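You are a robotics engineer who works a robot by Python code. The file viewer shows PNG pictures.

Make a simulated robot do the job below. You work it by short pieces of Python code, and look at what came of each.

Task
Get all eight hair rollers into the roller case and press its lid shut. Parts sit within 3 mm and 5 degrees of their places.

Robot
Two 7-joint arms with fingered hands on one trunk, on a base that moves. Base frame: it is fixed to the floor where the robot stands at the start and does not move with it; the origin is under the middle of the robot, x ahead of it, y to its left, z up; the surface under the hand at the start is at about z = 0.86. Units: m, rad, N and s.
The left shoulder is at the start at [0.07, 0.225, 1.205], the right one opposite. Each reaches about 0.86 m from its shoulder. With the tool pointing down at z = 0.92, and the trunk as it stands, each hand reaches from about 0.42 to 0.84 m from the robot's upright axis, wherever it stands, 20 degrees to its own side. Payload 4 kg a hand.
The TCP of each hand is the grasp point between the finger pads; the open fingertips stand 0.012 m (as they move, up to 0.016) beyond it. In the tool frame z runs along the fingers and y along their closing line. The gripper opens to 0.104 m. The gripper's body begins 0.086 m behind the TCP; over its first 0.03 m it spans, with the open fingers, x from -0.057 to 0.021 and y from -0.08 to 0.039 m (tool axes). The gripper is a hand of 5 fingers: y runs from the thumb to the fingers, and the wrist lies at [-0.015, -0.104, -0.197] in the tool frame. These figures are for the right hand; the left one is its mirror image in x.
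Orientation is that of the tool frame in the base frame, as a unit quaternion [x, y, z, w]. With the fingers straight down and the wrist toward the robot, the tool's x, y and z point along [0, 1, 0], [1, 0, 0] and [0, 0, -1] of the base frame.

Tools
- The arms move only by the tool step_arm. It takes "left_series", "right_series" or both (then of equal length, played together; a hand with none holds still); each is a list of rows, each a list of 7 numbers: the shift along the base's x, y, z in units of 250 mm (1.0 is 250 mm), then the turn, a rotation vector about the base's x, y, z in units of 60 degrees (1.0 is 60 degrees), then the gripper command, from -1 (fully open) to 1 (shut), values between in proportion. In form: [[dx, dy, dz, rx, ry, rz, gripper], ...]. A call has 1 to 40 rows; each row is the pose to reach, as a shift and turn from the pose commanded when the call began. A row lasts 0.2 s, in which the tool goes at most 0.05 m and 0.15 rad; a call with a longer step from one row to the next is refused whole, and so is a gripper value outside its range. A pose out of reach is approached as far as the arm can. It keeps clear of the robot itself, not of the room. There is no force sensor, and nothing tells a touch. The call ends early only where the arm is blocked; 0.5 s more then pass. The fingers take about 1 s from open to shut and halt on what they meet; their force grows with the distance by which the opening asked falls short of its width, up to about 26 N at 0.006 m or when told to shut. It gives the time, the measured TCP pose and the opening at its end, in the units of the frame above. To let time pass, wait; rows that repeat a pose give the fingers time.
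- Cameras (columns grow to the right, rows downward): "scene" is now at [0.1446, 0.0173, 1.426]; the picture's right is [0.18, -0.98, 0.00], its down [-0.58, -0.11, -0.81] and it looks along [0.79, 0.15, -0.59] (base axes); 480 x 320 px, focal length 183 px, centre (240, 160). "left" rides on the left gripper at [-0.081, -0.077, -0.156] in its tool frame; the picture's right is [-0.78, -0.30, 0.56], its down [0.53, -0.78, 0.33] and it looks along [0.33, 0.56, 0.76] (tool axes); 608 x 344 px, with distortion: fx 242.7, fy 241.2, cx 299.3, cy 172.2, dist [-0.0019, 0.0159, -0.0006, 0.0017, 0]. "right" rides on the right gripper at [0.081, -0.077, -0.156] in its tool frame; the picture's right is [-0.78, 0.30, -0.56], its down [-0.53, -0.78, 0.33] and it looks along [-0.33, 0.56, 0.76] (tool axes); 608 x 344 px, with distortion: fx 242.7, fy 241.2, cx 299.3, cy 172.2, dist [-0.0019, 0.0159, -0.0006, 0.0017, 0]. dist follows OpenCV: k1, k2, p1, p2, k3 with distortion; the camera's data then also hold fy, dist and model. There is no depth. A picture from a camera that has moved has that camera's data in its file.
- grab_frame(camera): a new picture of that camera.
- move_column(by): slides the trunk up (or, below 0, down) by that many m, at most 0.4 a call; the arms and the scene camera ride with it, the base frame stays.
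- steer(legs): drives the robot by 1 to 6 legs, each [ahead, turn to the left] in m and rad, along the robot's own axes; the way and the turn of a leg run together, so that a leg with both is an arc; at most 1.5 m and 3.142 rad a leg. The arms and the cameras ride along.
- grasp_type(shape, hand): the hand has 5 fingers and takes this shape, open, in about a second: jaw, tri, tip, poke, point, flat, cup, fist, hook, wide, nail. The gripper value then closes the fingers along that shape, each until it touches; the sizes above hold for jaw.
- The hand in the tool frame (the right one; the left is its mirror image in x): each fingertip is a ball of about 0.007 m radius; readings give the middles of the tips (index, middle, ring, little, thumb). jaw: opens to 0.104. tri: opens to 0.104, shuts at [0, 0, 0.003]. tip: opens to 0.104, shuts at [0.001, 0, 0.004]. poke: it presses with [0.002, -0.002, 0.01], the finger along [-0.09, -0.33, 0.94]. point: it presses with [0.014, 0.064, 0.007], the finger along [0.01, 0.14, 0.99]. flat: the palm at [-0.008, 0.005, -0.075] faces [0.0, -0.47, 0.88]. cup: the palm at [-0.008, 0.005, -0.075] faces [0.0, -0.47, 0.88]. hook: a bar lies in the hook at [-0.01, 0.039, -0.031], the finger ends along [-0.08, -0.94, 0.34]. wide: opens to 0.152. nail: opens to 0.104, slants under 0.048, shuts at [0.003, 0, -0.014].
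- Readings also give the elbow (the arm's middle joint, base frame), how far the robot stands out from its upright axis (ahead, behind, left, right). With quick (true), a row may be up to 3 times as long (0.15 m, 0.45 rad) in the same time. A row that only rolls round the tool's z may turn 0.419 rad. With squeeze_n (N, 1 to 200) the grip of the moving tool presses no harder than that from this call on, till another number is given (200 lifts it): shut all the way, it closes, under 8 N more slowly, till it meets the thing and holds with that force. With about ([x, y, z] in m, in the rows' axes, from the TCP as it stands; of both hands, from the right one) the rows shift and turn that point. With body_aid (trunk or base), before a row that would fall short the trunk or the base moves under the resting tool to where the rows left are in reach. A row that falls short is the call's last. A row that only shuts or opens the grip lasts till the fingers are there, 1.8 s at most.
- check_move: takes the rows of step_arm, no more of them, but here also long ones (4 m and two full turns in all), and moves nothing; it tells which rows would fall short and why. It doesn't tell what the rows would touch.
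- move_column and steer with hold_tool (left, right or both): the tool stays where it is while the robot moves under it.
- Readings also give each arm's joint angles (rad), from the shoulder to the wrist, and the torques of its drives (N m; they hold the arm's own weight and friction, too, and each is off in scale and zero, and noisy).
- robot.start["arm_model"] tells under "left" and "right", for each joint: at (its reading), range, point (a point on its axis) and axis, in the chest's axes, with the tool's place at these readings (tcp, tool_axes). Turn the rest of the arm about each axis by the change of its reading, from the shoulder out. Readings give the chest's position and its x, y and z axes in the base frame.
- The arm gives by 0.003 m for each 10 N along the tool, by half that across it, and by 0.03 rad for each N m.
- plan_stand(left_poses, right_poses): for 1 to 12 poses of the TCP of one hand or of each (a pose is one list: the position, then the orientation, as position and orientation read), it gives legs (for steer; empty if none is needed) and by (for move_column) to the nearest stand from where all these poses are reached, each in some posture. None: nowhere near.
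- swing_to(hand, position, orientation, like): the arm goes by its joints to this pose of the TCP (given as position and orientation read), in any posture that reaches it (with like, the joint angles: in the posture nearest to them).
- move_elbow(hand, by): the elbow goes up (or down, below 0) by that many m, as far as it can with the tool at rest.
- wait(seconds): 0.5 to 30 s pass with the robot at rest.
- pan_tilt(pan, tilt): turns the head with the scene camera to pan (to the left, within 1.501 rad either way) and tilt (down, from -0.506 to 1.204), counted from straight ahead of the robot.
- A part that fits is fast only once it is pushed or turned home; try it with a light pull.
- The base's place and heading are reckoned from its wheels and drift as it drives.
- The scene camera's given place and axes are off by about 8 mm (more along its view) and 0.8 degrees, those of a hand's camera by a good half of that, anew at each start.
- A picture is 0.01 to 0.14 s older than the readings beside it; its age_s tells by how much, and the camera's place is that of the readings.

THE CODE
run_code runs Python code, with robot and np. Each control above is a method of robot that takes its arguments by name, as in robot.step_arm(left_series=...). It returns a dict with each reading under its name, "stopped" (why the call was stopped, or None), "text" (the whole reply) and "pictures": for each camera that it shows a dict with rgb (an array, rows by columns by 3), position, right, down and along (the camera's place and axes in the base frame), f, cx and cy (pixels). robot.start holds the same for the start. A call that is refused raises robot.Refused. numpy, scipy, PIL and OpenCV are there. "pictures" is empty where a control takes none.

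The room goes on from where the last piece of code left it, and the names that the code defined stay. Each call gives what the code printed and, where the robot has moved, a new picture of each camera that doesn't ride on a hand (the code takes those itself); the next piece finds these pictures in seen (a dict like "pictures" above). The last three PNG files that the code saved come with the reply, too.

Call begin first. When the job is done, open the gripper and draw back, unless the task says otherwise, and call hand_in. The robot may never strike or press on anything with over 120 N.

Request:
begin()

```text
The code runs in /workdir/runs/start0.
clock: 0.0
left_position: [0.5199, 0.3079, 1.1866]
left_orientation: [0.707, 0.707, 0.0, -0.001]
left_opening: 0.1037
left_shape: jaw
left_fingertips: [[-0.0061, 0.0582, 0.0021], [0.0112, 0.0582, 0.0045], [0.0286, 0.0608, -0.0002], [0.0432, 0.0565, -0.019], [-0.0002, -0.0594, 0.0017]]
left_joint angles: [1.258, 0.918, -0.52, 1.915, 1.124, -1.911, 0.627]
left_joint torques: [12.53, 1.78, 5.8, 1.12, -0.11, 0.62, -0.05]
left_elbow: [0.276, 0.4828, 1.1563]
right_position: [0.5077, -0.1726, 1.2225]
right_orientation: [0.707, 0.708, 0.0, 0.0]
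right_opening: 0.1036
right_shape: jaw
right_fingertips: [[0.0059, 0.0577, 0.0022], [-0.0108, 0.0589, 0.0044], [-0.0284, 0.0593, 0.0001], [-0.0429, 0.0567, -0.0189], [0.0002, -0.0587, 0.0019]]
right_joint angles: [1.623, 0.693, -0.895, 1.925, -1.923, 1.953, -2.133]
right_joint torques: [14.14, -0.49, 5.96, 0.08, -0.52, -0.49, 0.06]
right_elbow: [0.3341, -0.4224, 1.2307]
trunk travel left (down, up): [-0.7, 0.24]
robot x, y, heading: [0.0044, 0.002, -0.002]
stands out: [0.597, 0.27, 0.563, 0.502]
chest position: [-0.0001, -0.001, 1.2044]
chest axes: [[1.0, 0.0, -0.0002], [0.0, 1.0, -0.0001], [0.0002, 0.0001, 1.0]]
head pan, tilt: [0.182, 0.63]
at 0 s; pictures: scene
```

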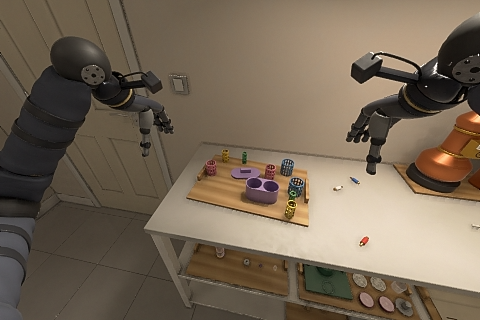

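```python
from PIL import Image
import cv2, json
print(robot.start.keys())
print(robot.start['text'])
print(robot.start['arm_model'])
def save(p,name,scale=1,crop=None):
    im=Image.fromarray(p['rgb'] if isinstance(p,dict) else p)
    if crop: im=im.crop(crop)
    if scale!=1: im=im.resize((int(im.width*scale),int(im.height*scale)),Image.LANCZOS)
    im.save(name)
r=robot.grab_frame(camera='scene'); print(r.keys()); ps=r['pictures']['scene']
print({k:v for k,v in ps.items() if k!='rgb'})
save(ps,'s.png',6,(170,130,340,240))
for c in ['left','right']:
    r=robot.grab_frame(camera=c); p=r['pictures'][c]; print({k:v for k,v in p.items() if k!='rgb'}); save(p,c+'.png',2)
```

```text
dict_keys(['stopped', 'text', 'clock', 'left_position', 'left_orientation', 'left_opening', 'left_shape', 'left_fingertips', 'left_joint angles', 'left_joint torques', 'left_elbow', 'right_position', 'right_orientation', 'right_opening', 'right_shape', 'right_fingertips', 'right_joint angles', 'right_joint torques', 'right_elbow', 'trunk travel left (down, up)', 'robot x, y, heading', 'stands out', 'chest position', 'chest axes', 'head pan, tilt', 'pictures', 'arm_model'])
clock: 0.0
left_position: [0.5199, 0.3079, 1.1866]
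left_orientation: [0.707, 0.707, 0.0, -0.001]
left_opening: 0.1037
left_shape: jaw
left_fingertips: [[-0.0061, 0.0582, 0.0021], [0.0112, 0.0582, 0.0045], [0.0286, 0.0608, -0.0002], [0.0432, 0.0565, -0.019], [-0.0002, -0.0594, 0.0017]]
left_joint angles: [1.258, 0.918, -0.52, 1.915, 1.124, -1.911, 0.627]
left_joint torques: [12.53, 1.78, 5.8, 1.12, -0.11, 0.62, -0.05]
left_elbow: [0.276, 0.4828, 1.1563]
right_position: [0.5077, -0.1726, 1.2225]
right_orientation: [0.707, 0.708, 0.0, 0.0]
right_opening: 0.1036
right_shape: jaw
right_fingertips: [[0.0059, 0.0577, 0.0022], [-0.0108, 0.0589, 0.0044], [-0.0284, 0.0593, 0.0001], [-0.0429, 0.0567, -0.0189], [0.0002, -0.0587, 0.0019]]
right_joint angles: [1.623, 0.693, -0.895, 1.925, -1.923, 1.953, -2.133]
right_joint torques: [14.14, -0.49, 5.96, 0.08, -0.52, -0.49, 0.06]
right_elbow: [0.3341, -0.4224, 1.2307]
trunk travel left (down, up): [-0.7, 0.24]
robot x, y, heading: [0.0044, 0.002, -0.002]
stands out: [0.597, 0.27, 0.563, 0.502]
chest position: [-0.0001, -0.001, 1.2044]
chest axes: [[1.0, 0.0, -0.0002], [0.0, 1.0, -0.0001], [0.0002, 0.0001, 1.0]]
head pan, tilt: [0.182, 0.63]
{'left': {'at': [1.25891, 0.91857, -0.52046, 1.9148, 1.12329, -1.91044, 0.6257], 'range': [[-1.15192, 2.96706], [-0.40143, 2.56563], [-2.56563, 2.56563], [0.03491, 2.51327], [-2.86234, 2.86234], [-2.00713, 2.00713], [-3.00197, 3.00197]], 'point': [[0.0698, 0.1549, 0.0001], [0.0698, 0.2249, 0.0001], [0.127, 0.3036, -0.0183], [0.2733, 0.4811, -0.0472], [0.3291, 0.4393, 0.026], [0.4155, 0.3229, 0.1791], [0.4486, 0.3229, 0.1352]], 'axis': [[0.0, -1.0, -0.0001], [0.3067, -0.0001, 0.9518], [-0.5778, -0.7947, 0.1861], [0.5037, -0.5266, -0.6848], [-0.4098, 0.5522, -0.726], [-0.4677, -0.8105, -0.3526], [-0.6019, -0.0001, 0.7985]], 'slides': [False, False, False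, False, False, False, False], 'tcp': [0.52, 0.3079, -0.0181], 'tool_axes': [[0.0, 1.0, 0.0001], [1.0, 0.0, 0.0001], [0.0001, 0.0001, -1.0]]}, 'right': {'at': [1.62246, 0.69359, -0.89535, 1.92545, -1.92353, 1.95337, -2.13314], 'range': [[-1.15192, 2.96706], [-0.40143, 2.56563], [-2.56563, 2.56563], [0.03491, 2.51327], [-2.86234, 2.86234], [-2.00713, 2.00713], [-3.00197, 3.00197]], 'point': [[0.0698, -0.1551, 0.0001], [0.0698, -0.2251, 0.0001], [0.1458, -0.2884, 0.004], [0.3325, -0.4241, 0.0262], [0.367, -0.354, 0.0906], [0.4029, -0.1886, 0.2162], [0.436, -0.1886, 0.1723]], 'axis': [[0.0, -1.0, -0.0001], [0.0518, 0.0001, -0.9987], [0.7679, -0.6394, 0.0398], [-0.4396, -0.4808, 0.7587], [0.1703, 0.7847, 0.596], [-0.6757, 0.5332, -0.509], [0.6018, 0.0001, -0.7987]], 'slides': [False, False, False, False, False, False, False], 'tcp': [0.5074, -0.1736, 0.019], 'tool_axes': [[0.0, 1.0, 0.0001], [1.0, 0.0, 0.0], [0.0, 0.0001, -1.0]]}}
dict_keys(['stopped', 'text', 'taken', 'pictures'])
{'position': array([0.1446, 0.0173, 1.426 ]), 'right': array([ 0.1802, -0.9836,  0.    ]), 'down': array([-0.5794, -0.1062, -0.8081]), 'along': array([ 0.7948,  0.1456, -0.5891]), 'f': 182.7, 'cx': 240.0, 'cy': 160.0, 'age_s': 0.034}
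{'position': array([0.4418, 0.2257, 1.3429]), 'right': array([-0.2952, -0.7768, -0.5564]), 'down': array([-0.7772,  0.5339, -0.333 ]), 'along': array([ 0.5557,  0.3341, -0.7613]), 'f': 242.7, 'cx': 299.3, 'cy': 172.2, 'fy': 241.2, 'dist': array([-0.0019,  0.0159, -0.0006,  0.0017,  0.    ]), 'model': 'radial', 'age_s': 0.054}
{'position': array([ 0.4305, -0.0912,  1.3799]), 'right': array([ 0.2954, -0.7759,  0.5574]), 'down': array([-0.7773, -0.5344, -0.3319]), 'along': array([ 0.5554, -0.3353, -0.761 ]), 'f': 242.7, 'cx': 299.3, 'cy': 172.2, 'fy': 241.2, 'dist': array([-0.0019,  0.0159, -0.0006,  0.0017,  0.    ]), 'model': 'radial', 'age_s': 0.023}
at 0 s; pictures: s.png, left.png, right.png
```

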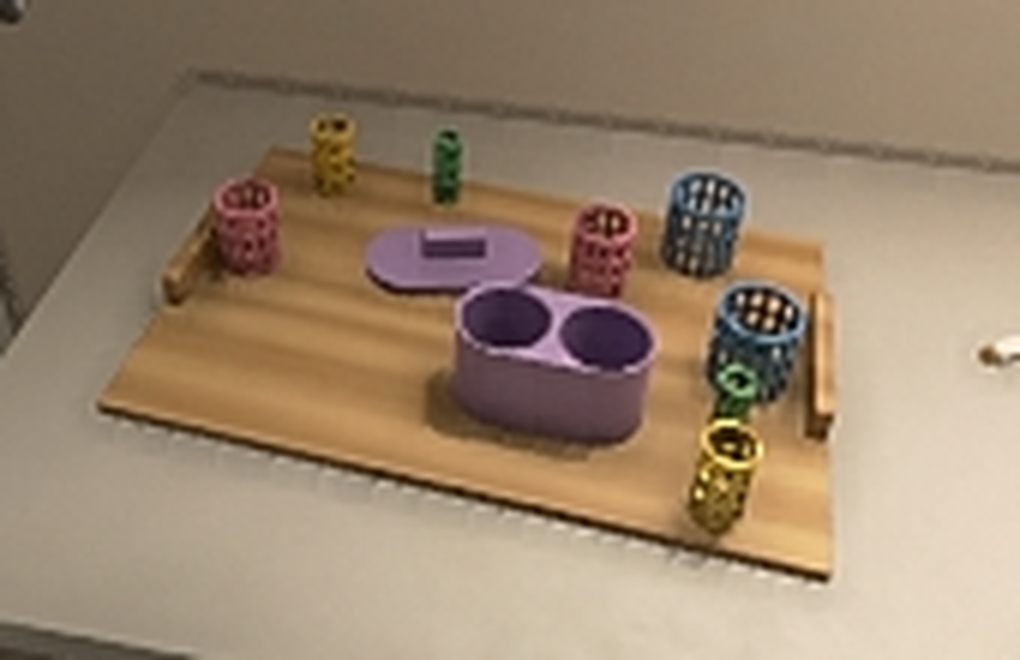

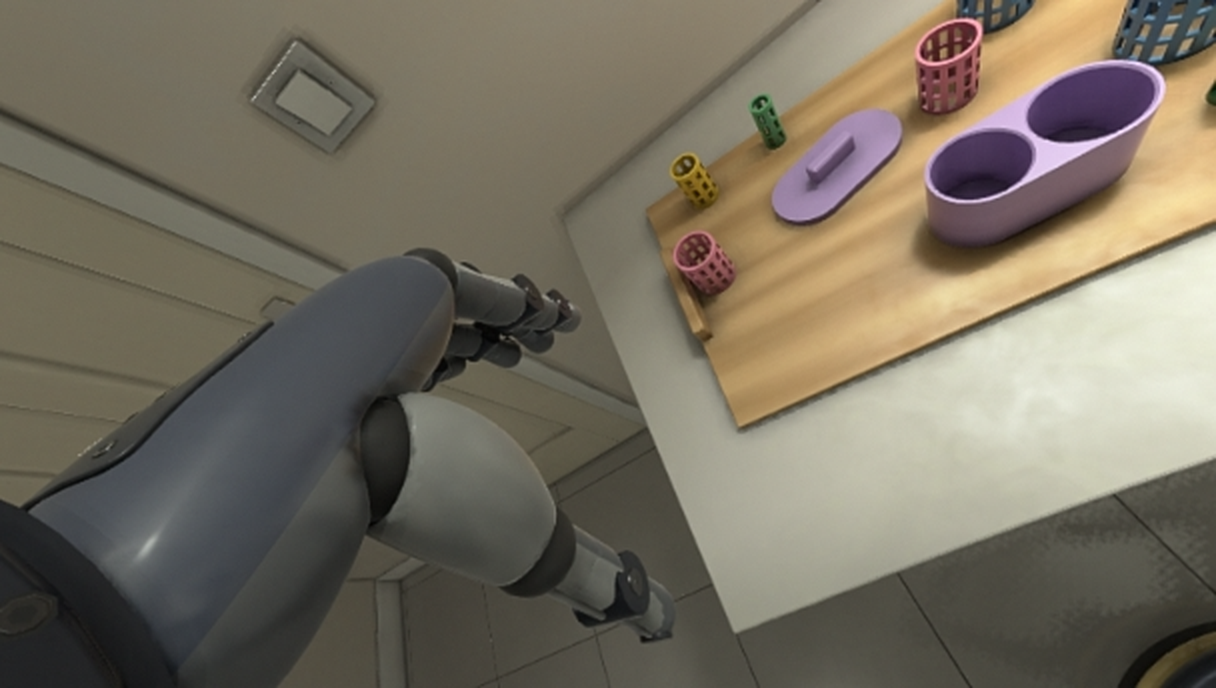

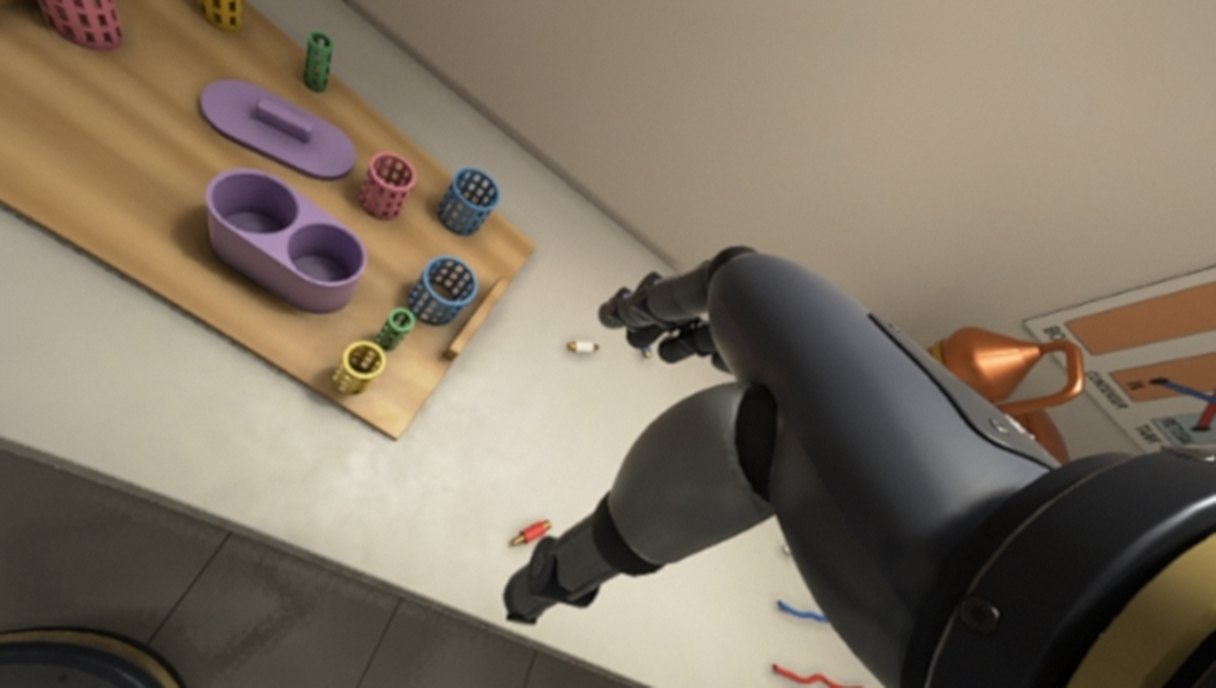

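```python
from scipy.spatial.transform import Rotation as Rot
from scipy.optimize import least_squares
import pickle, time
def Kof(p): return np.array([[p['f'],0,p['cx']],[0,p.get('fy',p['f']),p['cy']],[0,0,1.]])
def Dof(p): return np.array(p['dist'],float) if 'dist' in p else np.zeros(5)
def Rof(p): return np.array([p['right'],p['down'],p['along']]).T
def ray(p,uv):
    x=cv2.undistortPoints(np.array(uv,float).reshape(-1,1,2),Kof(p),Dof(p)).reshape(-1,2)[0]
    d=Rof(p)@np.array([x[0],x[1],1.]); return np.array(p['position']),d/np.linalg.norm(d)
def onz(p,uv,z):
    o,d=ray(p,uv); return o+d*(z-o[2])/d[2]
def proj(p,P):
    P=np.atleast_2d(P); c=(P-p['position'])@Rof(p)
    x=c[:,0]/c[:,2]; y=c[:,1]/c[:,2]; k1,k2,p1,p2,k3=Dof(p); r2=x*x+y*y
    f=1+k1*r2+k2*r2*r2+k3*r2**3
    xd=x*f+2*p1*x*y+p2*(r2+2*x*x); yd=y*f+p1*(r2+2*y*y)+2*p2*x*y
    K=Kof(p); return np.stack([K[0,0]*xd+K[0,2],K[1,1]*yd+K[1,2]],1)
def tri(obs):
    A=np.zeros((3,3));b=np.zeros(3)
    for p,uv in obs:
        o,d=ray(p,uv);M=np.eye(3)-np.outer(d,d);A+=M;b+=M@o
    X=np.linalg.solve(A,b); return X,[np.round(proj(p,X)[0]-uv,1) for p,uv in obs]
np.set_printoptions(precision=4,suppress=True,linewidth=150)
pl=robot.grab_frame(camera='left')['pictures']['left']; pr=robot.grab_frame(camera='right')['pictures']['right']
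pts={'wellL':((980,165),(254,201),(506,317)),'wellR':((1092,101),(326,253),(605,338)),'pinkA':((949,39),(392,170),(605,220)),
'green far':((761,102),(320,39),(447,135)),'lidhandle':((830,152),(283,114),(453,238)),'trayFL':((741,428),None,(100,405)),'trayFR':(None,(396,436),(829,573)),
'pinkB':((695,248),None,(246,195)),'yelfar':((685,165),None,(332,124)),'bluefar':(None,(476,188),(708,191)),'bluenear':(None,(449,280),(761,308)),'greennear':(None,(400,320),(736,378)),'yelnear':(None,(364,358),(731,441))}
for k,(a,b,c) in pts.items():
    o=[]
    if a:o.append((pl,np.array(a)/2-.25))
    if b:o.append((pr,np.array(b)/2-.25))
    if c:o.append((ps,np.array(c)/6+[170,130]-np.array(.42)))
    print(k,*tri(o))
```

```text
wellL [0.6632 0.058  0.9495] [array([-0.3,  3. ]), array([1.2, 1.9]), array([ 0.1, -1.4])]
wellR [ 0.6571 -0.0069  0.9501] [array([-1.3,  5.4]), array([0.7, 1.3]), array([ 0.6, -1.8])]
pinkA [0.7814 0.0003 0.9463] [array([0.5, 4.4]), array([1. , 0.7]), array([ 0.1, -1.5])]
green far [0.868  0.1298 0.945 ] [array([0.7, 2.3]), array([0.8, 0.5]), array([ 0. , -0.9])]
lidhandle [0.7845 0.1106 0.9122] [array([0.4, 3.4]), array([1.2, 1.6]), array([ 0.1, -1.6])]
trayFL [0.6026 0.3209 0.8732] [array([ 0.1, -0.1]), array([-0.,  0.])]
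trayFR [ 0.5705 -0.1478  0.8568] [array([0.6, 0.7]), array([-0.5, -0.2])]
pinkB [0.7709 0.2647 0.9347] [array([-0.2,  1.2]), array([ 0.5, -0.3])]
yelfar [0.8796 0.2262 0.9338] [array([0. , 1.2]), array([ 0.3, -0.4])]
bluefar [ 0.842  -0.0733  0.9318] [array([0.4, 1.1]), array([-0.4, -0.3])]
bluenear [ 0.7175 -0.1049  0.9293] [array([0.6, 1. ]), array([-0.5, -0.3])]
greennear [ 0.6505 -0.087   0.9273] [array([0.3, 0.5]), array([-0.3, -0.1])]
yelnear [ 0.6001 -0.0813  0.9262] [array([0.6, 0.9]), array([-0.5, -0.3])]
at 0 s; pictures: none, as the robot has not moved
```

```python
print('table corner',onz(ps,(145,229),0.86), onz(ps,(470,291),0.86), onz(pl,(738/2,632/2),0.86), onz(pr,(0,220),0.86),onz(pr,(660/2,686/2),0.86))
print('wall',onz(pl,(563/2,215/2),0.86),onz(pr,(680/2,262/2),0.86))
for z in (0.1,0.2,0.3,0.4):print('base',z,onz(pr,(50/2,630/2),z),onz(pr,(150/2,660/2),z),onz(pl,(1200/2,627/2),z))
qd=[0.7071,0.7071,0,0]
r=robot.plan_stand(left_poses=[[0.88,0.226,0.92]+qd,[0.868,0.13,0.92]+qd,[0.66,0.0,0.95]+qd,[0.66,0.0,1.05]+qd,[0.88,0.226,1.05]+qd],right_poses=[[0.84,-0.07,0.92]+qd,[0.6,-0.08,0.92]+qd,[0.66,0.06,0.95]+qd,[0.66,0.06,1.05]+qd])
print(r['text'])
r=robot.plan_stand(right_poses=[[0.88,0.226,0.92]+qd,[0.77,0.27,0.92]+qd,[0.84,-0.07,0.92]+qd,[0.6,-0.08,0.92]+qd,[0.66,0.06,0.95]+qd,[0.66,0.06,1.05]+qd,[0.88,0.226,1.05]+qd])
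print(r['text'])
for s in ['tip','nail','tri']:
    r=robot.grasp_type(shape=s,hand='right'); print(s,r['right_fingertips'],r['right_opening'])
print(r['text'])
r=robot.pan_tilt(pan=0,tilt=1.2)
```

```text
table corner [0.4498 0.4078 0.86  ] [ 0.4382 -0.5488  0.86  ] [0.4457 0.4113 0.86  ] [0.4478 0.0806 0.86  ] [ 0.4548 -0.5462  0.86  ]
wall [1.0431 0.4154 0.86  ] [ 1.0581 -0.4095  0.86  ]
base 0.1 [0.2533 0.0807 0.1   ] [ 0.2462 -0.0681  0.1   ] [0.2647 0.0058 0.1   ]
base 0.2 [0.2671 0.0673 0.2   ] [ 0.2606 -0.0699  0.2   ] [0.2789 0.0235 0.2   ]
base 0.3 [0.2809 0.0539 0.3   ] [ 0.275  -0.0717  0.3   ] [0.2932 0.0412 0.3   ]
base 0.4 [0.2948 0.0404 0.4   ] [ 0.2894 -0.0735  0.4   ] [0.3074 0.0589 0.4   ]
legs: [[0.0, 0.464], [0.1677, 0.0], [0.0, -0.726]]
by: 0.0
legs: [[0.0, 1.107], [0.3354, 0.0], [0.0, -0.845]]
by: 0.0
tip [[0.001, 0.058, 0.0032], [-0.0091, -0.0039, -0.0427], [-0.0252, -0.0077, -0.0502], [-0.0365, -0.0083, -0.0562], [0.0002, -0.0587, 0.0019]] 0.103
nail [[0.0009, 0.0581, 0.0021], [-0.009, -0.0037, -0.047], [-0.0248, -0.0075, -0.0554], [-0.0354, -0.0079, -0.0621], [0.0001, -0.0597, 0.0022]] 0.1038
tri [[0.0089, 0.059, 0.003], [-0.0084, 0.0546, 0.0043], [-0.0248, -0.0075, -0.0554], [-0.0354, -0.0079, -0.0621], [0.0001, -0.0597, 0.0022]] 0.1003
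clock: 2.7
left_position: [0.5199, 0.3079, 1.1866]
left_orientation: [0.707, 0.707, 0.0, -0.001]
left_opening: 0.1037
left_shape: jaw
left_fingertips: [[-0.0061, 0.0582, 0.0021], [0.0112, 0.0582, 0.0045], [0.0286, 0.0608, -0.0002], [0.0432, 0.0565, -0.019], [-0.0002, -0.0594, 0.0017]]
left_joint angles: [1.258, 0.918, -0.52, 1.915, 1.124, -1.911, 0.625]
left_joint torques: [12.53, 2.09, 5.71, 0.92, -0.13, 0.62, -0.08]
left_elbow: [0.2758, 0.4804, 1.16]
right_position: [0.5077, -0.1727, 1.2224]
right_orientation: [0.707, 0.708, 0.0, 0.0]
right_opening: 0.1003
right_shape: tri
right_fingertips: [[0.0089, 0.059, 0.003], [-0.0084, 0.0546, 0.0043], [-0.0248, -0.0075, -0.0554], [-0.0354, -0.0079, -0.0621], [0.0001, -0.0597, 0.0022]]
right_joint angles: [1.623, 0.693, -0.895, 1.925, -1.923, 1.953, -2.133]
right_joint torques: [13.78, 0.04, 6.05, 0.12, -0.53, -0.42, 0.09]
right_elbow: [0.3341, -0.4224, 1.2307]
trunk travel left (down, up): [-0.7, 0.24]
robot x, y, heading: [0.0044, 0.002, -0.002]
stands out: [0.596, 0.27, 0.562, 0.502]
chest position: [-0.0001, -0.001, 1.2044]
chest axes: [[1.0, 0.0, -0.0002], [0.0, 1.0, -0.0001], [0.0002, 0.0001, 1.0]]
head pan, tilt: [0.182, 0.63]
at 4 s; pictures: scene
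```

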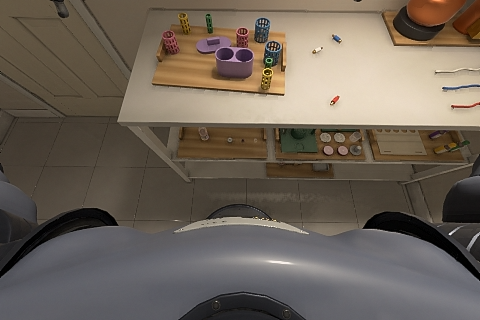

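```python
r=robot.steer(legs=[[0.12,0.0]]); print(r['text'])
r=robot.pan_tilt(pan=0.05,tilt=0.85)
ST=dict(r)
GR={'left':-1.0,'right':-1.0}
def upd(r):
    for k,v in r.items():
        if k!='pictures': ST[k]=v
    return r
def pose(h): return np.array(ST[h+'_position'],float),Rot.from_quat(ST[h+'_orientation'])
R0=Rot.from_matrix(np.array([[0,1,0],[1,0,0],[0,0,-1.]]).T)
def ori(yaw=0,pitch=0,roll=0):
    # yaw about base z (deg); pitch: + tilts fingers forward (away from the wrist); roll about the closing line
    return Rot.from_euler('z',yaw,degrees=True)*Rot.from_euler('y',-pitch,degrees=True)*Rot.from_euler('x',roll,degrees=True)*R0
CMD={h:pose(h) for h in ('left','right')}
def rows_to(h,P,R=None,g=None,step=0.04,astep=0.12,n=None):
    p0,r0=CMD[h]; R=r0 if R is None else R; P=p0 if P is None else np.array(P,float)
    dp=P-p0; rv=(R*r0.inv()).as_rotvec()
    N=max(1,int(np.ceil(max(np.linalg.norm(dp)/step,np.linalg.norm(rv)/astep))))
    if n: N=max(N,n)
    g=GR[h] if g is None else g
    return [list(dp*(i/N)/0.25)+list(rv*(i/N)/(np.pi/3))+[g] for i in range(1,N+1)],P,R,g
def go(h,P=None,R=None,g=None,step=0.04,astep=0.12,n=None,hold=0,verbose=True,**kw):
    rows,P,R,g=rows_to(h,P,R,g,step,astep,n)
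    rows=rows+[rows[-1]]*hold
    assert len(rows)<=40,len(rows)
    r=upd(robot.step_arm(**{h+'_series':[[float(x) for x in w] for w in rows]},**kw))
    GR[h]=g
    p,q=pose(h)
    if r['stopped']:
        print('STOPPED',r['stopped']); CMD[h]=(p,q)
    else: CMD[h]=(P,R)
    if verbose: print(h,'at',p,'err mm',np.round((p-P)*1000,1),'rot',np.round(np.degrees((q*R.inv()).as_rotvec()),2),'open',ST[h+'_opening'],'t',ST['clock'])
    return r
def chk(h,P,R=None):
    rows,P,R,g=rows_to(h,P,R)
    print(robot.check_move(**{h+'_series':[[float(x) for x in w] for w in rows]})['text'])
PICS=[]
def snap(c):
    r=robot.grab_frame(camera=c); p=r['pictures'][c]; p=dict(p); p['cam']=c
    if c!='scene': p['tcp']=pose(c)
    p['id']=len(PICS); PICS.append(p); return p
for c in ['left','right','scene']:
    p=snap(c); save(p,c+'.png',2)
```

```text
clock: 5.9
left_position: [0.6392, 0.3108, 1.1859]
left_orientation: [0.706, 0.708, 0.0, 0.001]
left_opening: 0.1037
left_shape: jaw
left_fingertips: [[-0.0061, 0.0582, 0.0021], [0.0112, 0.0582, 0.0045], [0.0286, 0.0608, -0.0002], [0.0432, 0.0565, -0.019], [-0.0002, -0.0594, 0.0017]]
left_joint angles: [1.258, 0.918, -0.52, 1.915, 1.124, -1.911, 0.625]
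left_joint torques: [13.06, 1.63, 5.93, 1.02, -0.15, 0.62, -0.04]
left_elbow: [0.3941, 0.4833, 1.1565]
right_position: [0.6278, -0.1714, 1.2245]
right_orientation: [0.706, 0.709, 0.001, -0.001]
right_opening: 0.1015
right_shape: tri
right_fingertips: [[0.0089, 0.059, 0.003], [-0.0091, 0.0574, 0.0037], [-0.0248, -0.0075, -0.0554], [-0.0354, -0.0079, -0.0621], [0.0001, -0.0597, 0.0022]]
right_joint angles: [1.623, 0.693, -0.895, 1.925, -1.923, 1.953, -2.133]
right_joint torques: [13.99, -0.41, 6.11, 0.31, -0.53, -0.44, 0.06]
right_elbow: [0.4577, -0.4177, 1.2334]
trunk travel left (down, up): [-0.7, 0.24]
robot x, y, heading: [0.1168, 0.002, 0.004]
stands out: [0.596, 0.27, 0.562, 0.502]
chest position: [0.1189, 0.0005, 1.2051]
chest axes: [[1.0, 0.0032, 0.0006], [-0.0032, 1.0, 0.0], [-0.0006, 0.0, 1.0]]
head pan, tilt: [0.0, 1.201]
at 7 s; pictures: scene, left.png, right.png, scene.png
```

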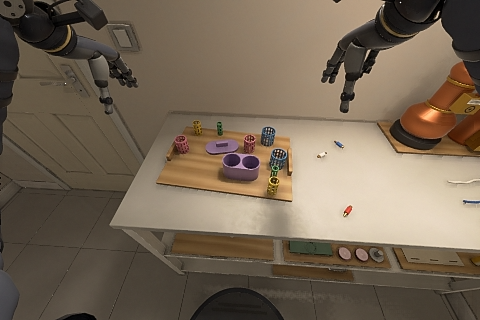

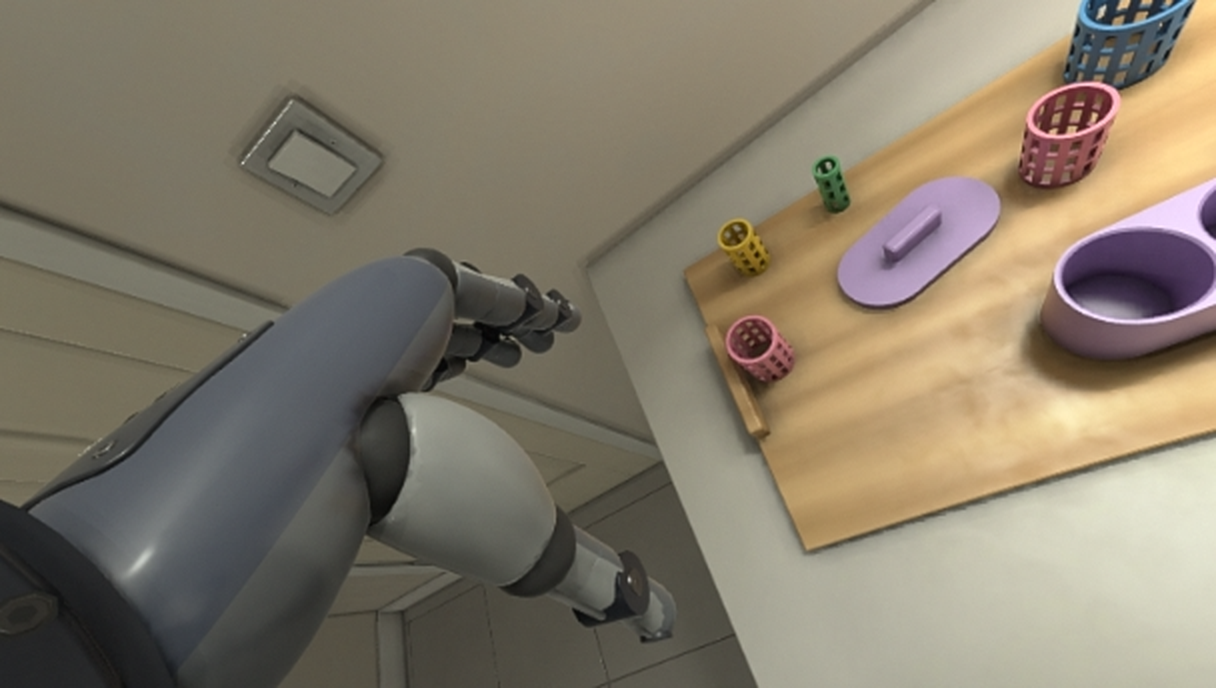

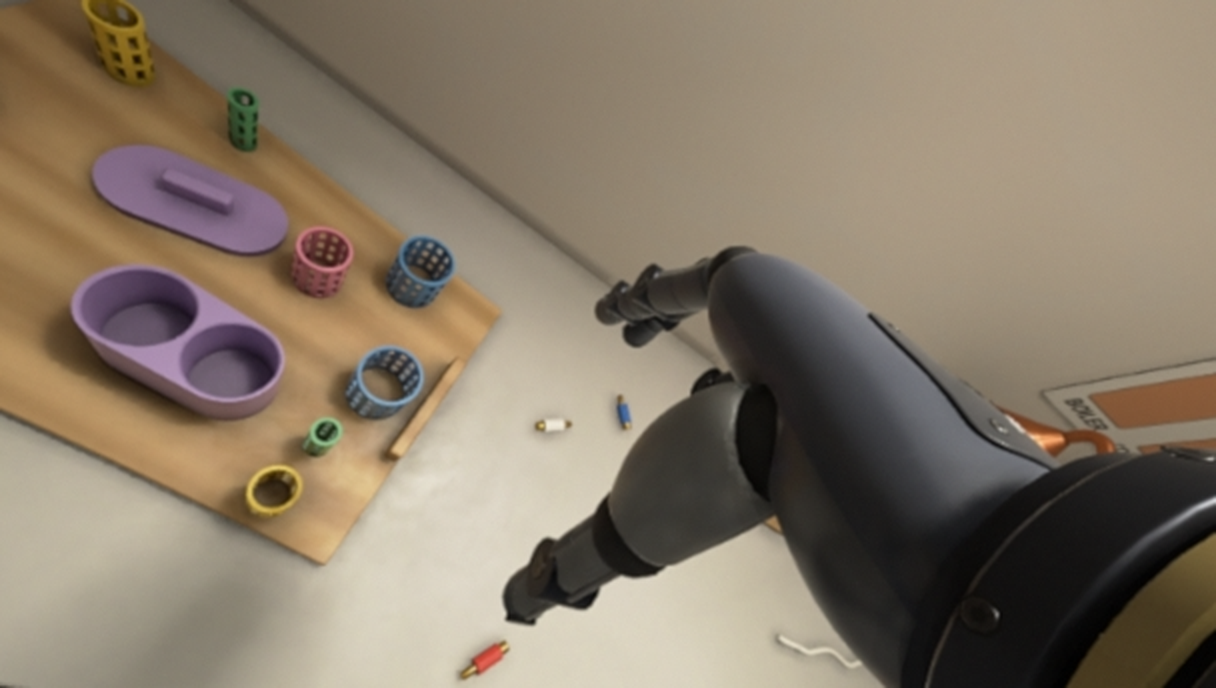

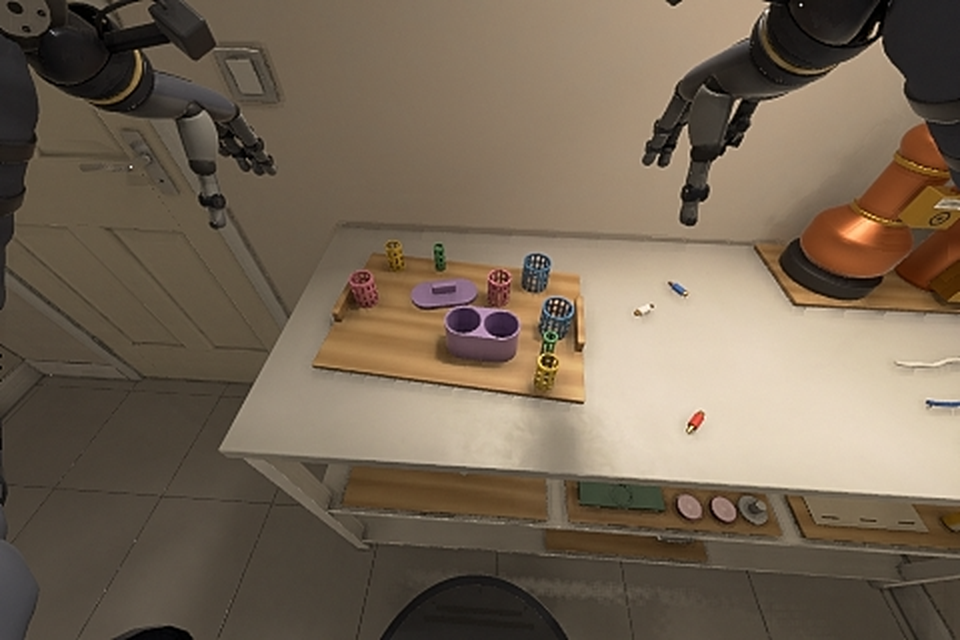

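```python
def sheet(ps_,name,cols=2,scale=1):
    ims=[(p['rgb'] if isinstance(p,dict) else p) for p in ps_]
    h=max(i.shape[0] for i in ims);w=max(i.shape[1] for i in ims);rows=(len(ims)+cols-1)//cols
    S=np.zeros((rows*h,cols*w,3),np.uint8)
    for k,i in enumerate(ims): S[k//cols*h:k//cols*h+i.shape[0],k%cols*w:k%cols*w+i.shape[1]]=i
    save(S,name,scale)
got=[]
for P,o in [((0.62,-0.12,1.08),(0,0,0)),((0.60,-0.06,1.04),(0,0,0)),((0.70,-0.08,1.04),(15,0,0)),((0.72,-0.06,1.04),(45,0,0)),((0.72,-0.02,1.06),(70,0,0)),((0.66,-0.04,1.04),(40,-15,0))]:
    r=go('right',P,ori(*o),hold=2)
    if r['stopped']: break
    got.append(snap('right')); print(got[-1]['id'],ST['right_joint angles'],ST['chest position'])
sheet(got,'a.png',2,1.3)
```

```text
right at [ 0.6207 -0.1213  1.0782] err mm [ 0.7 -1.3 -1.8] rot [0.16 0.   0.24] open 0.1013 t 8.5
3 [1.499, 0.731, -1.255, 2.138, -2.11, 1.681, -1.85] [0.1211, 0.0007, 1.2078]
right at [ 0.5988 -0.0612  1.0395] err mm [-1.2 -1.2 -0.5] rot [0.16 0.   0.24] open 0.1013 t 9.8
4 [1.452, 0.56, -1.344, 2.157, -2.22, 1.733, -1.676] [0.1204, 0.0013, 1.2075]
right at [ 0.7007 -0.0815  1.0407] err mm [ 0.7 -1.5  0.7] rot [ 0.16  0.02 -0.14] open 0.1013 t 11.0
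5 [1.45, 0.62, -1.328, 1.819, -2.14, 1.365, -2.211] [0.1197, 0.0001, 1.2066]
right at [ 0.7207 -0.0597  1.0389] err mm [ 0.7  0.3 -1.1] rot [ 0.04  0.11 -0.03] open 0.1013 t 12.4
6 [1.433, 0.583, -1.286, 1.602, -1.817, 1.15, -2.916] [0.12, 0.0, 1.2066]
right at [ 0.7197 -0.0523  1.0448] err mm [ -0.3 -32.3 -15.2] rot [  0.19  -0.27 -19.62] open 0.1013 t 13.3
7 [1.604, 0.585, -1.513, 1.569, -1.627, 1.0, -3.011] [0.1217, 0.0008, 1.2067]
right at [ 0.6608 -0.0725  1.0248] err mm [  0.8 -32.5 -15.2] rot [ -3.87  -3.46 -19.2 ] open 0.1013 t 14.9
8 [1.714, 0.527, -1.648, 1.752, -1.817, 1.351, -2.255] [0.1212, 0.0016, 1.2072]
at 15 s; pictures: scene, a.png
```

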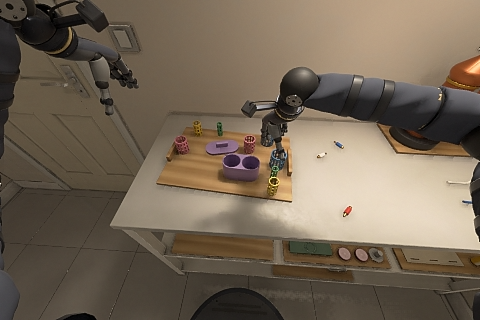

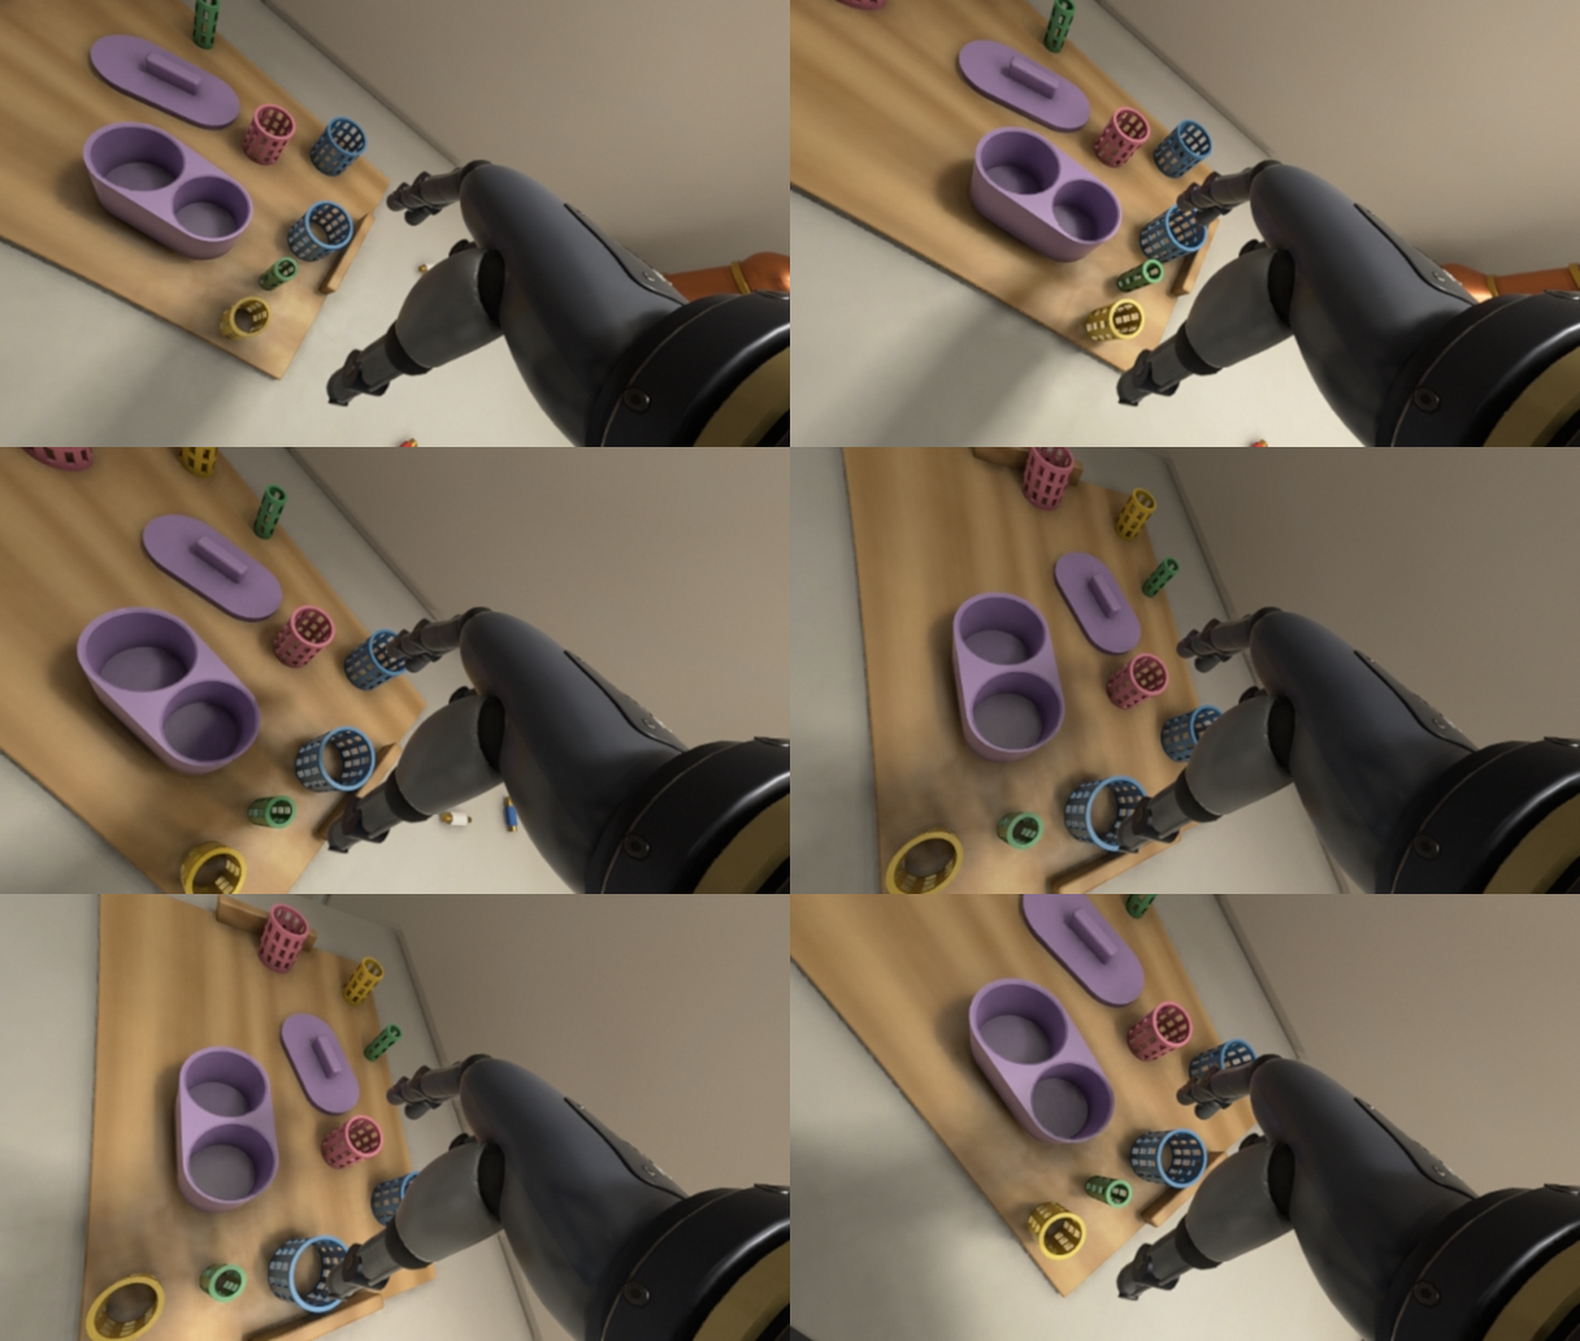

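```python
print(r['text'][:400])
CMD['right']=pose('right')
ERR={'left':[],'right':[]}
def go(h,P=None,R=None,g=None,step=0.04,astep=0.12,n=None,hold=1,verbose=True,**kw):
    rows,P,R,g=rows_to(h,P,R,g,step,astep,n)
    rows=rows+[rows[-1]]*hold
    assert len(rows)<=40,len(rows)
    r=upd(robot.step_arm(**{h+'_series':[[float(x) for x in w] for w in rows]},**kw))
    GR[h]=g
    p,q=pose(h); e=p-P; er=np.degrees((q*R.inv()).as_rotvec())
    extra=[l for l in r['text'].split('\n') if not any(l.startswith(k) for k in ['clock','left_','right_','trunk travel','robot x','stands out','chest','head pan'])]
    if extra: print('TEXT:',extra)
    r['bad']=bool(r['stopped']) or np.linalg.norm(e)>0.008 or np.linalg.norm(er)>3
    if r['bad']:
        print('BAD/STOPPED',r['stopped']); CMD[h]=(p,q); ERR[h]=[]
    else: CMD[h]=(P,R); ERR[h].append(np.r_[e*1000,er])
    if verbose or r['bad']: print(h,'at',p,'err mm',np.round(e*1000,1),'rot',np.round(er,2),'open',ST[h+'_opening'],'t',ST['clock'])
    return r
got=[]
for P,o in [((0.60,-0.03,1.05),(20,20,0)),((0.66,0.04,1.06),(-20,0,0)),((0.70,-0.0,1.08),(-35,10,0)),((0.78,-0.06,1.04),(10,10,-15)),((0.78,0.02,1.04),(20,20,0)),((0.66,-0.12,1.02),(20,10,20))]:
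    r=go('right',P,ori(*o),hold=2)
    if r['bad']: break
    got.append(snap('right')); print(got[-1]['id'],ST['right_joint angles'],ST['chest position'])
sheet(got,'a.png',2,1.3)
r=go('right',(0.62,-0.25,1.10),ori(0,0,0))
```

```text
clock: 14.9
left_position: [0.6384, 0.3106, 1.1877]
left_orientation: [0.706, 0.708, 0.0, 0.001]
left_opening: 0.1037
left_shape: jaw
left_fingertips: [[-0.0061, 0.0582, 0.0021], [0.0112, 0.0582, 0.0045], [0.0286, 0.0608, -0.0002], [0.0432, 0.0565, -0.019], [-0.0002, -0.0594, 0.0017]]
left_joint angles: [1.248, 0.916, -0.513, 1.918, 1.119, -1.909, 0.625]
left_joint torques: [12.7, 1.91, 5.84, 1.15
TEXT: ["right joints allow a turn about the tool's z of: [5.236, -0.873]"]
right at [ 0.5999 -0.0298  1.0493] err mm [-0.1  0.2 -0.7] rot [-0.47 -0.25 -0.25] open 0.1013 t 16.5
9 [1.632, 0.656, -1.665, 2.347, -2.576, 1.346, -1.637] [0.1214, 0.002, 1.2072]
TEXT: ["right joints allow a turn about the tool's z of: [1.396, -1.396]"]
right at [0.659  0.0399 1.06  ] err mm [-1.  -0.1  0. ] rot [-0.41 -0.01  0.21] open 0.1013 t 18.5
10 [1.684, 0.127, -1.545, 1.637, -2.086, 1.775, -1.36] [0.1211, 0.0014, 1.207]
TEXT: ["right joints allow a turn about the tool's z of: [1.222, -1.571]"]
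right at [0.6988 0.0006 1.0802] err mm [-1.2  0.6  0.2] rot [-0.35  0.25  0.1 ] open 0.1013 t 19.6
11 [1.843, 0.094, -1.733, 1.539, -2.037, 1.81, -1.171] [0.121, 0.0013, 1.2033]
TEXT: ["right joints allow a turn about the tool's z of: [1.92, -0.698]"]
right at [ 0.7791 -0.0583  1.0402] err mm [-0.9  1.7  0.2] rot [-0.31  0.15  0.22] open 0.1013 t 21.6
12 [1.822, 0.349, -1.883, 1.576, -2.215, 1.201, -1.948] [0.1208, 0.0018, 1.2032]
TEXT: ["right joints allow a turn about the tool's z of: [2.269, -0.524]"]
right at [0.7796 0.0203 1.0402] err mm [-0.4  0.3  0.2] rot [-0.5  -0.03  0.18] open 0.1013 t 23.0
13 [1.714, 0.384, -1.799, 1.62, -2.414, 0.885, -1.838] [0.1208, 0.0011, 1.2033]
TEXT: ["right joints allow a turn about the tool's z of: [5.934, -0.175]"]
right at [ 0.6592 -0.1192  1.0218] err mm [-0.8  0.8  1.8] rot [-0.27 -0.32  0.1 ] open 0.1013 t 24.8
14 [1.745, 1.004, -1.859, 2.039, -2.0, 0.592, -2.115] [0.1208, 0.0009, 1.2032]
TEXT: ["right joints allow a turn about the tool's z of: [5.411, -0.524]"]
right at [ 0.6179 -0.2505  1.1013] err mm [-2.1 -0.5  1.3] rot [-0.16  0.16  0.16] open 0.1013 t 26.5
at 26 s; pictures: scene, a.png
```

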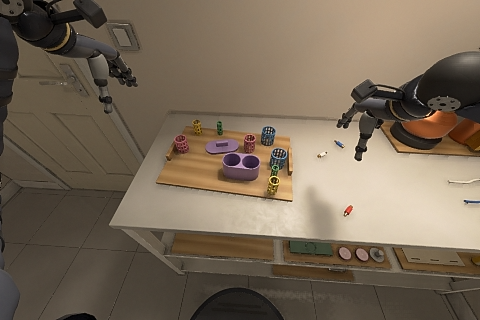

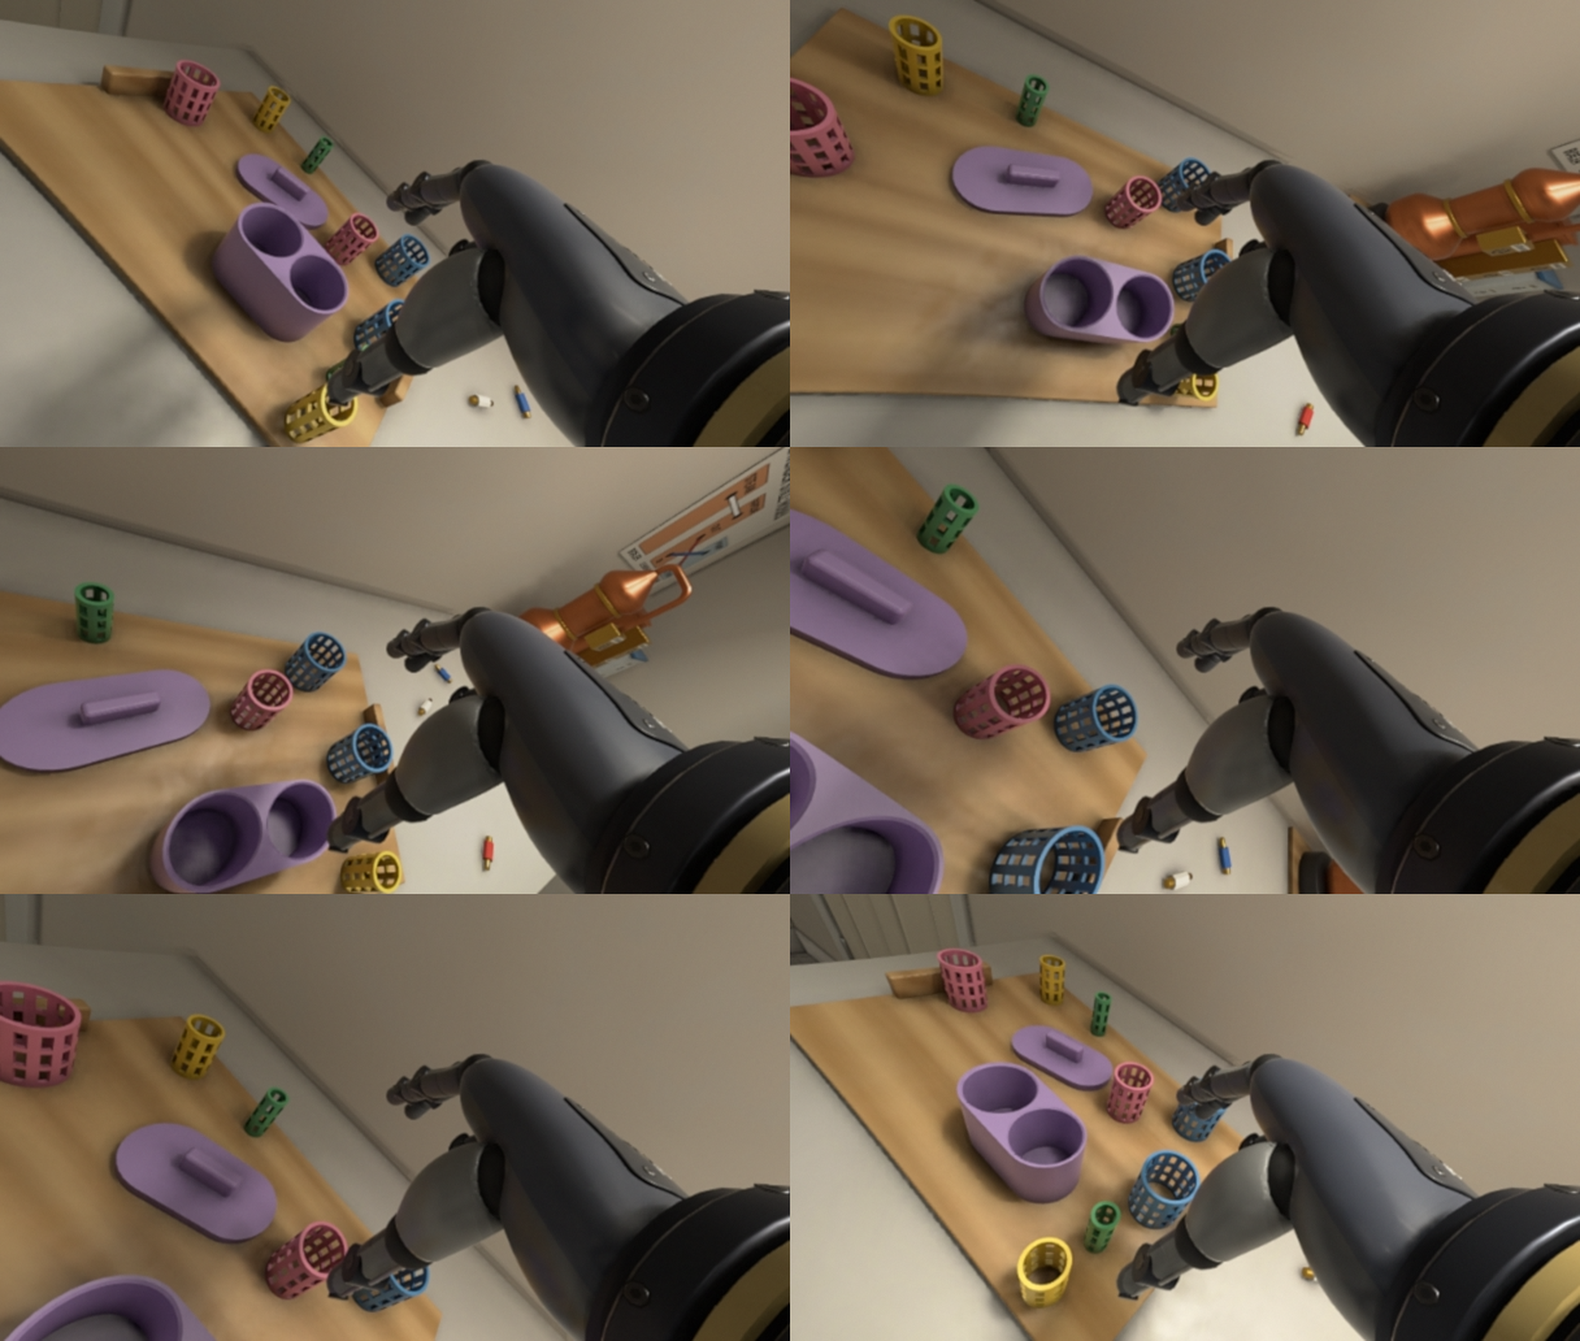

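```python
_src_go=go
def go(h,P=None,R=None,g=None,step=0.04,astep=0.12,n=None,hold=1,verbose=True,**kw):
    rows,P,R,g=rows_to(h,P,R,g,step,astep,n)
    rows=rows+[rows[-1]]*hold
    assert len(rows)<=40,len(rows)
    r=upd(robot.step_arm(**{h+'_series':[[float(x) for x in w] for w in rows]},**kw))
    GR[h]=g
    p,q=pose(h); e=p-P; er=np.degrees((q*R.inv()).as_rotvec())
    extra=[l for l in r['text'].split('\n') if not any(l.startswith(k) for k in ['clock','left_','right_','trunk travel','robot x','stands out','chest','head pan','left joints allow','right joints allow'])]
    if extra: print('TEXT:',extra)
    r['bad']=bool(r['stopped']) or np.linalg.norm(e)>0.008 or np.linalg.norm(er)>3
    if r['bad']:
        print('BAD/STOPPED',r['stopped']); CMD[h]=(p,q); ERR[h]=[]
    else: CMD[h]=(P,R); ERR[h].append(np.r_[e*1000,er])
    if verbose or r['bad']: print(h,'at',p,'err mm',np.round(e*1000,1),'rot',np.round(er,2),'open',ST[h+'_opening'],'t',ST['clock'])
    return r
r=upd(robot.grasp_type(shape='tri',hand='left'))
got=[]
for P,o in [((0.64,0.25,1.08),(0,0,0)),((0.62,0.16,1.04),(0,0,0)),((0.72,0.16,1.04),(-20,0,0)),((0.74,0.14,1.04),(-45,0,0)),((0.62,0.10,1.05),(-20,20,0)),((0.68,0.04,1.06),(10,0,0)),((0.72,0.12,1.07),(30,10,0)),((0.80,0.24,1.03),(-10,10,10)),((0.78,0.14,1.04),(-20,20,0)),((0.70,0.24,1.02),(-20,10,-20))]:
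    r=go('left',P,ori(*o),hold=2)
    if r['bad']: break
    got.append(snap('left')); print(got[-1]['id'],ST['left_joint angles'],ST['chest position'])
sheet(got[:6],'a.png',2,1.3)
if len(got)>6: sheet(got[6:],'b.png',2,1.3)
```

```text
left at [0.6389 0.2498 1.0783] err mm [-1.1 -0.2 -1.7] rot [-0.08 -0.08  0.16] open 0.1021 t 28.7
15 [1.094, 0.941, -0.74, 2.096, 0.991, -1.689, 0.855] [0.1209, 0.0009, 1.2069]
left at [0.6207 0.1633 1.0391] err mm [ 0.7  3.3 -0.9] rot [-0.08 -0.08  0.16] open 0.1021 t 30.0
16 [1.093, 0.74, -0.897, 2.176, 0.824, -1.784, 1.072] [0.1201, 0.0005, 1.2054]
left at [0.7233 0.1611 1.0405] err mm [3.3 1.1 0.5] rot [0.   0.   0.05] open 0.1021 t 31.4
17 [1.15, 0.668, -0.883, 1.752, 0.969, -1.456, 0.496] [0.1205, 0.0, 1.2054]
left at [0.7413 0.1395 1.0423] err mm [ 1.3 -0.5  2.3] rot [0.21 0.09 0.03] open 0.1021 t 32.7
18 [1.189, 0.593, -0.866, 1.529, 1.229, -1.375, -0.049] [0.1201, 0.0002, 1.2054]
left at [0.6203 0.0986 1.0504] err mm [ 0.3 -1.4  0.4] rot [-0.03 -0.1  -0.1 ] open 0.1021 t 34.3
19 [0.927, 0.745, -0.869, 2.346, 0.56, -1.435, 0.88] [0.1206, 0.0002, 1.205]
left at [0.681  0.0385 1.0592] err mm [ 1.  -1.5 -0.8] rot [-0.09  0.07  0.3 ] open 0.1021 t 36.2
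20 [1.25, 0.274, -1.023, 1.782, 0.632, -1.941, 1.232] [0.1197, 0.0012, 1.2055]
left at [0.7214 0.1174 1.0702] err mm [ 1.4 -2.6  0.2] rot [-0.06  0.24  0.03] open 0.1021 t 37.7
21 [1.433, 0.429, -1.283, 1.758, 0.639, -1.923, 1.555] [0.1202, 0.0008, 1.2086]
left at [0.8023 0.24   1.0302] err mm [2.3 0.  0.2] rot [0.1  0.14 0.23] open 0.1021 t 39.6
22 [1.398, 0.789, -1.318, 1.6, 0.824, -1.136, 0.672] [0.1202, 0.0008, 1.206]
left at [0.7802 0.1377 1.0388] err mm [ 0.2 -2.3 -1.2] rot [-0.02  0.26  0.23] open 0.1021 t 40.8
23 [1.306, 0.773, -1.264, 1.756, 0.778, -0.92, 0.766] [0.1204, 0.0012, 1.2055]
left at [0.6989 0.239  1.0193] err mm [-1.1 -1.  -0.7] rot [ 0.01  0.08 -0.03] open 0.1021 t 42.4
24 [1.204, 1.143, -1.197, 1.778, 1.557, -0.764, 0.29] [0.1201, 0.0026, 1.2094]
at 42 s; pictures: scene, a.png, b.png
```

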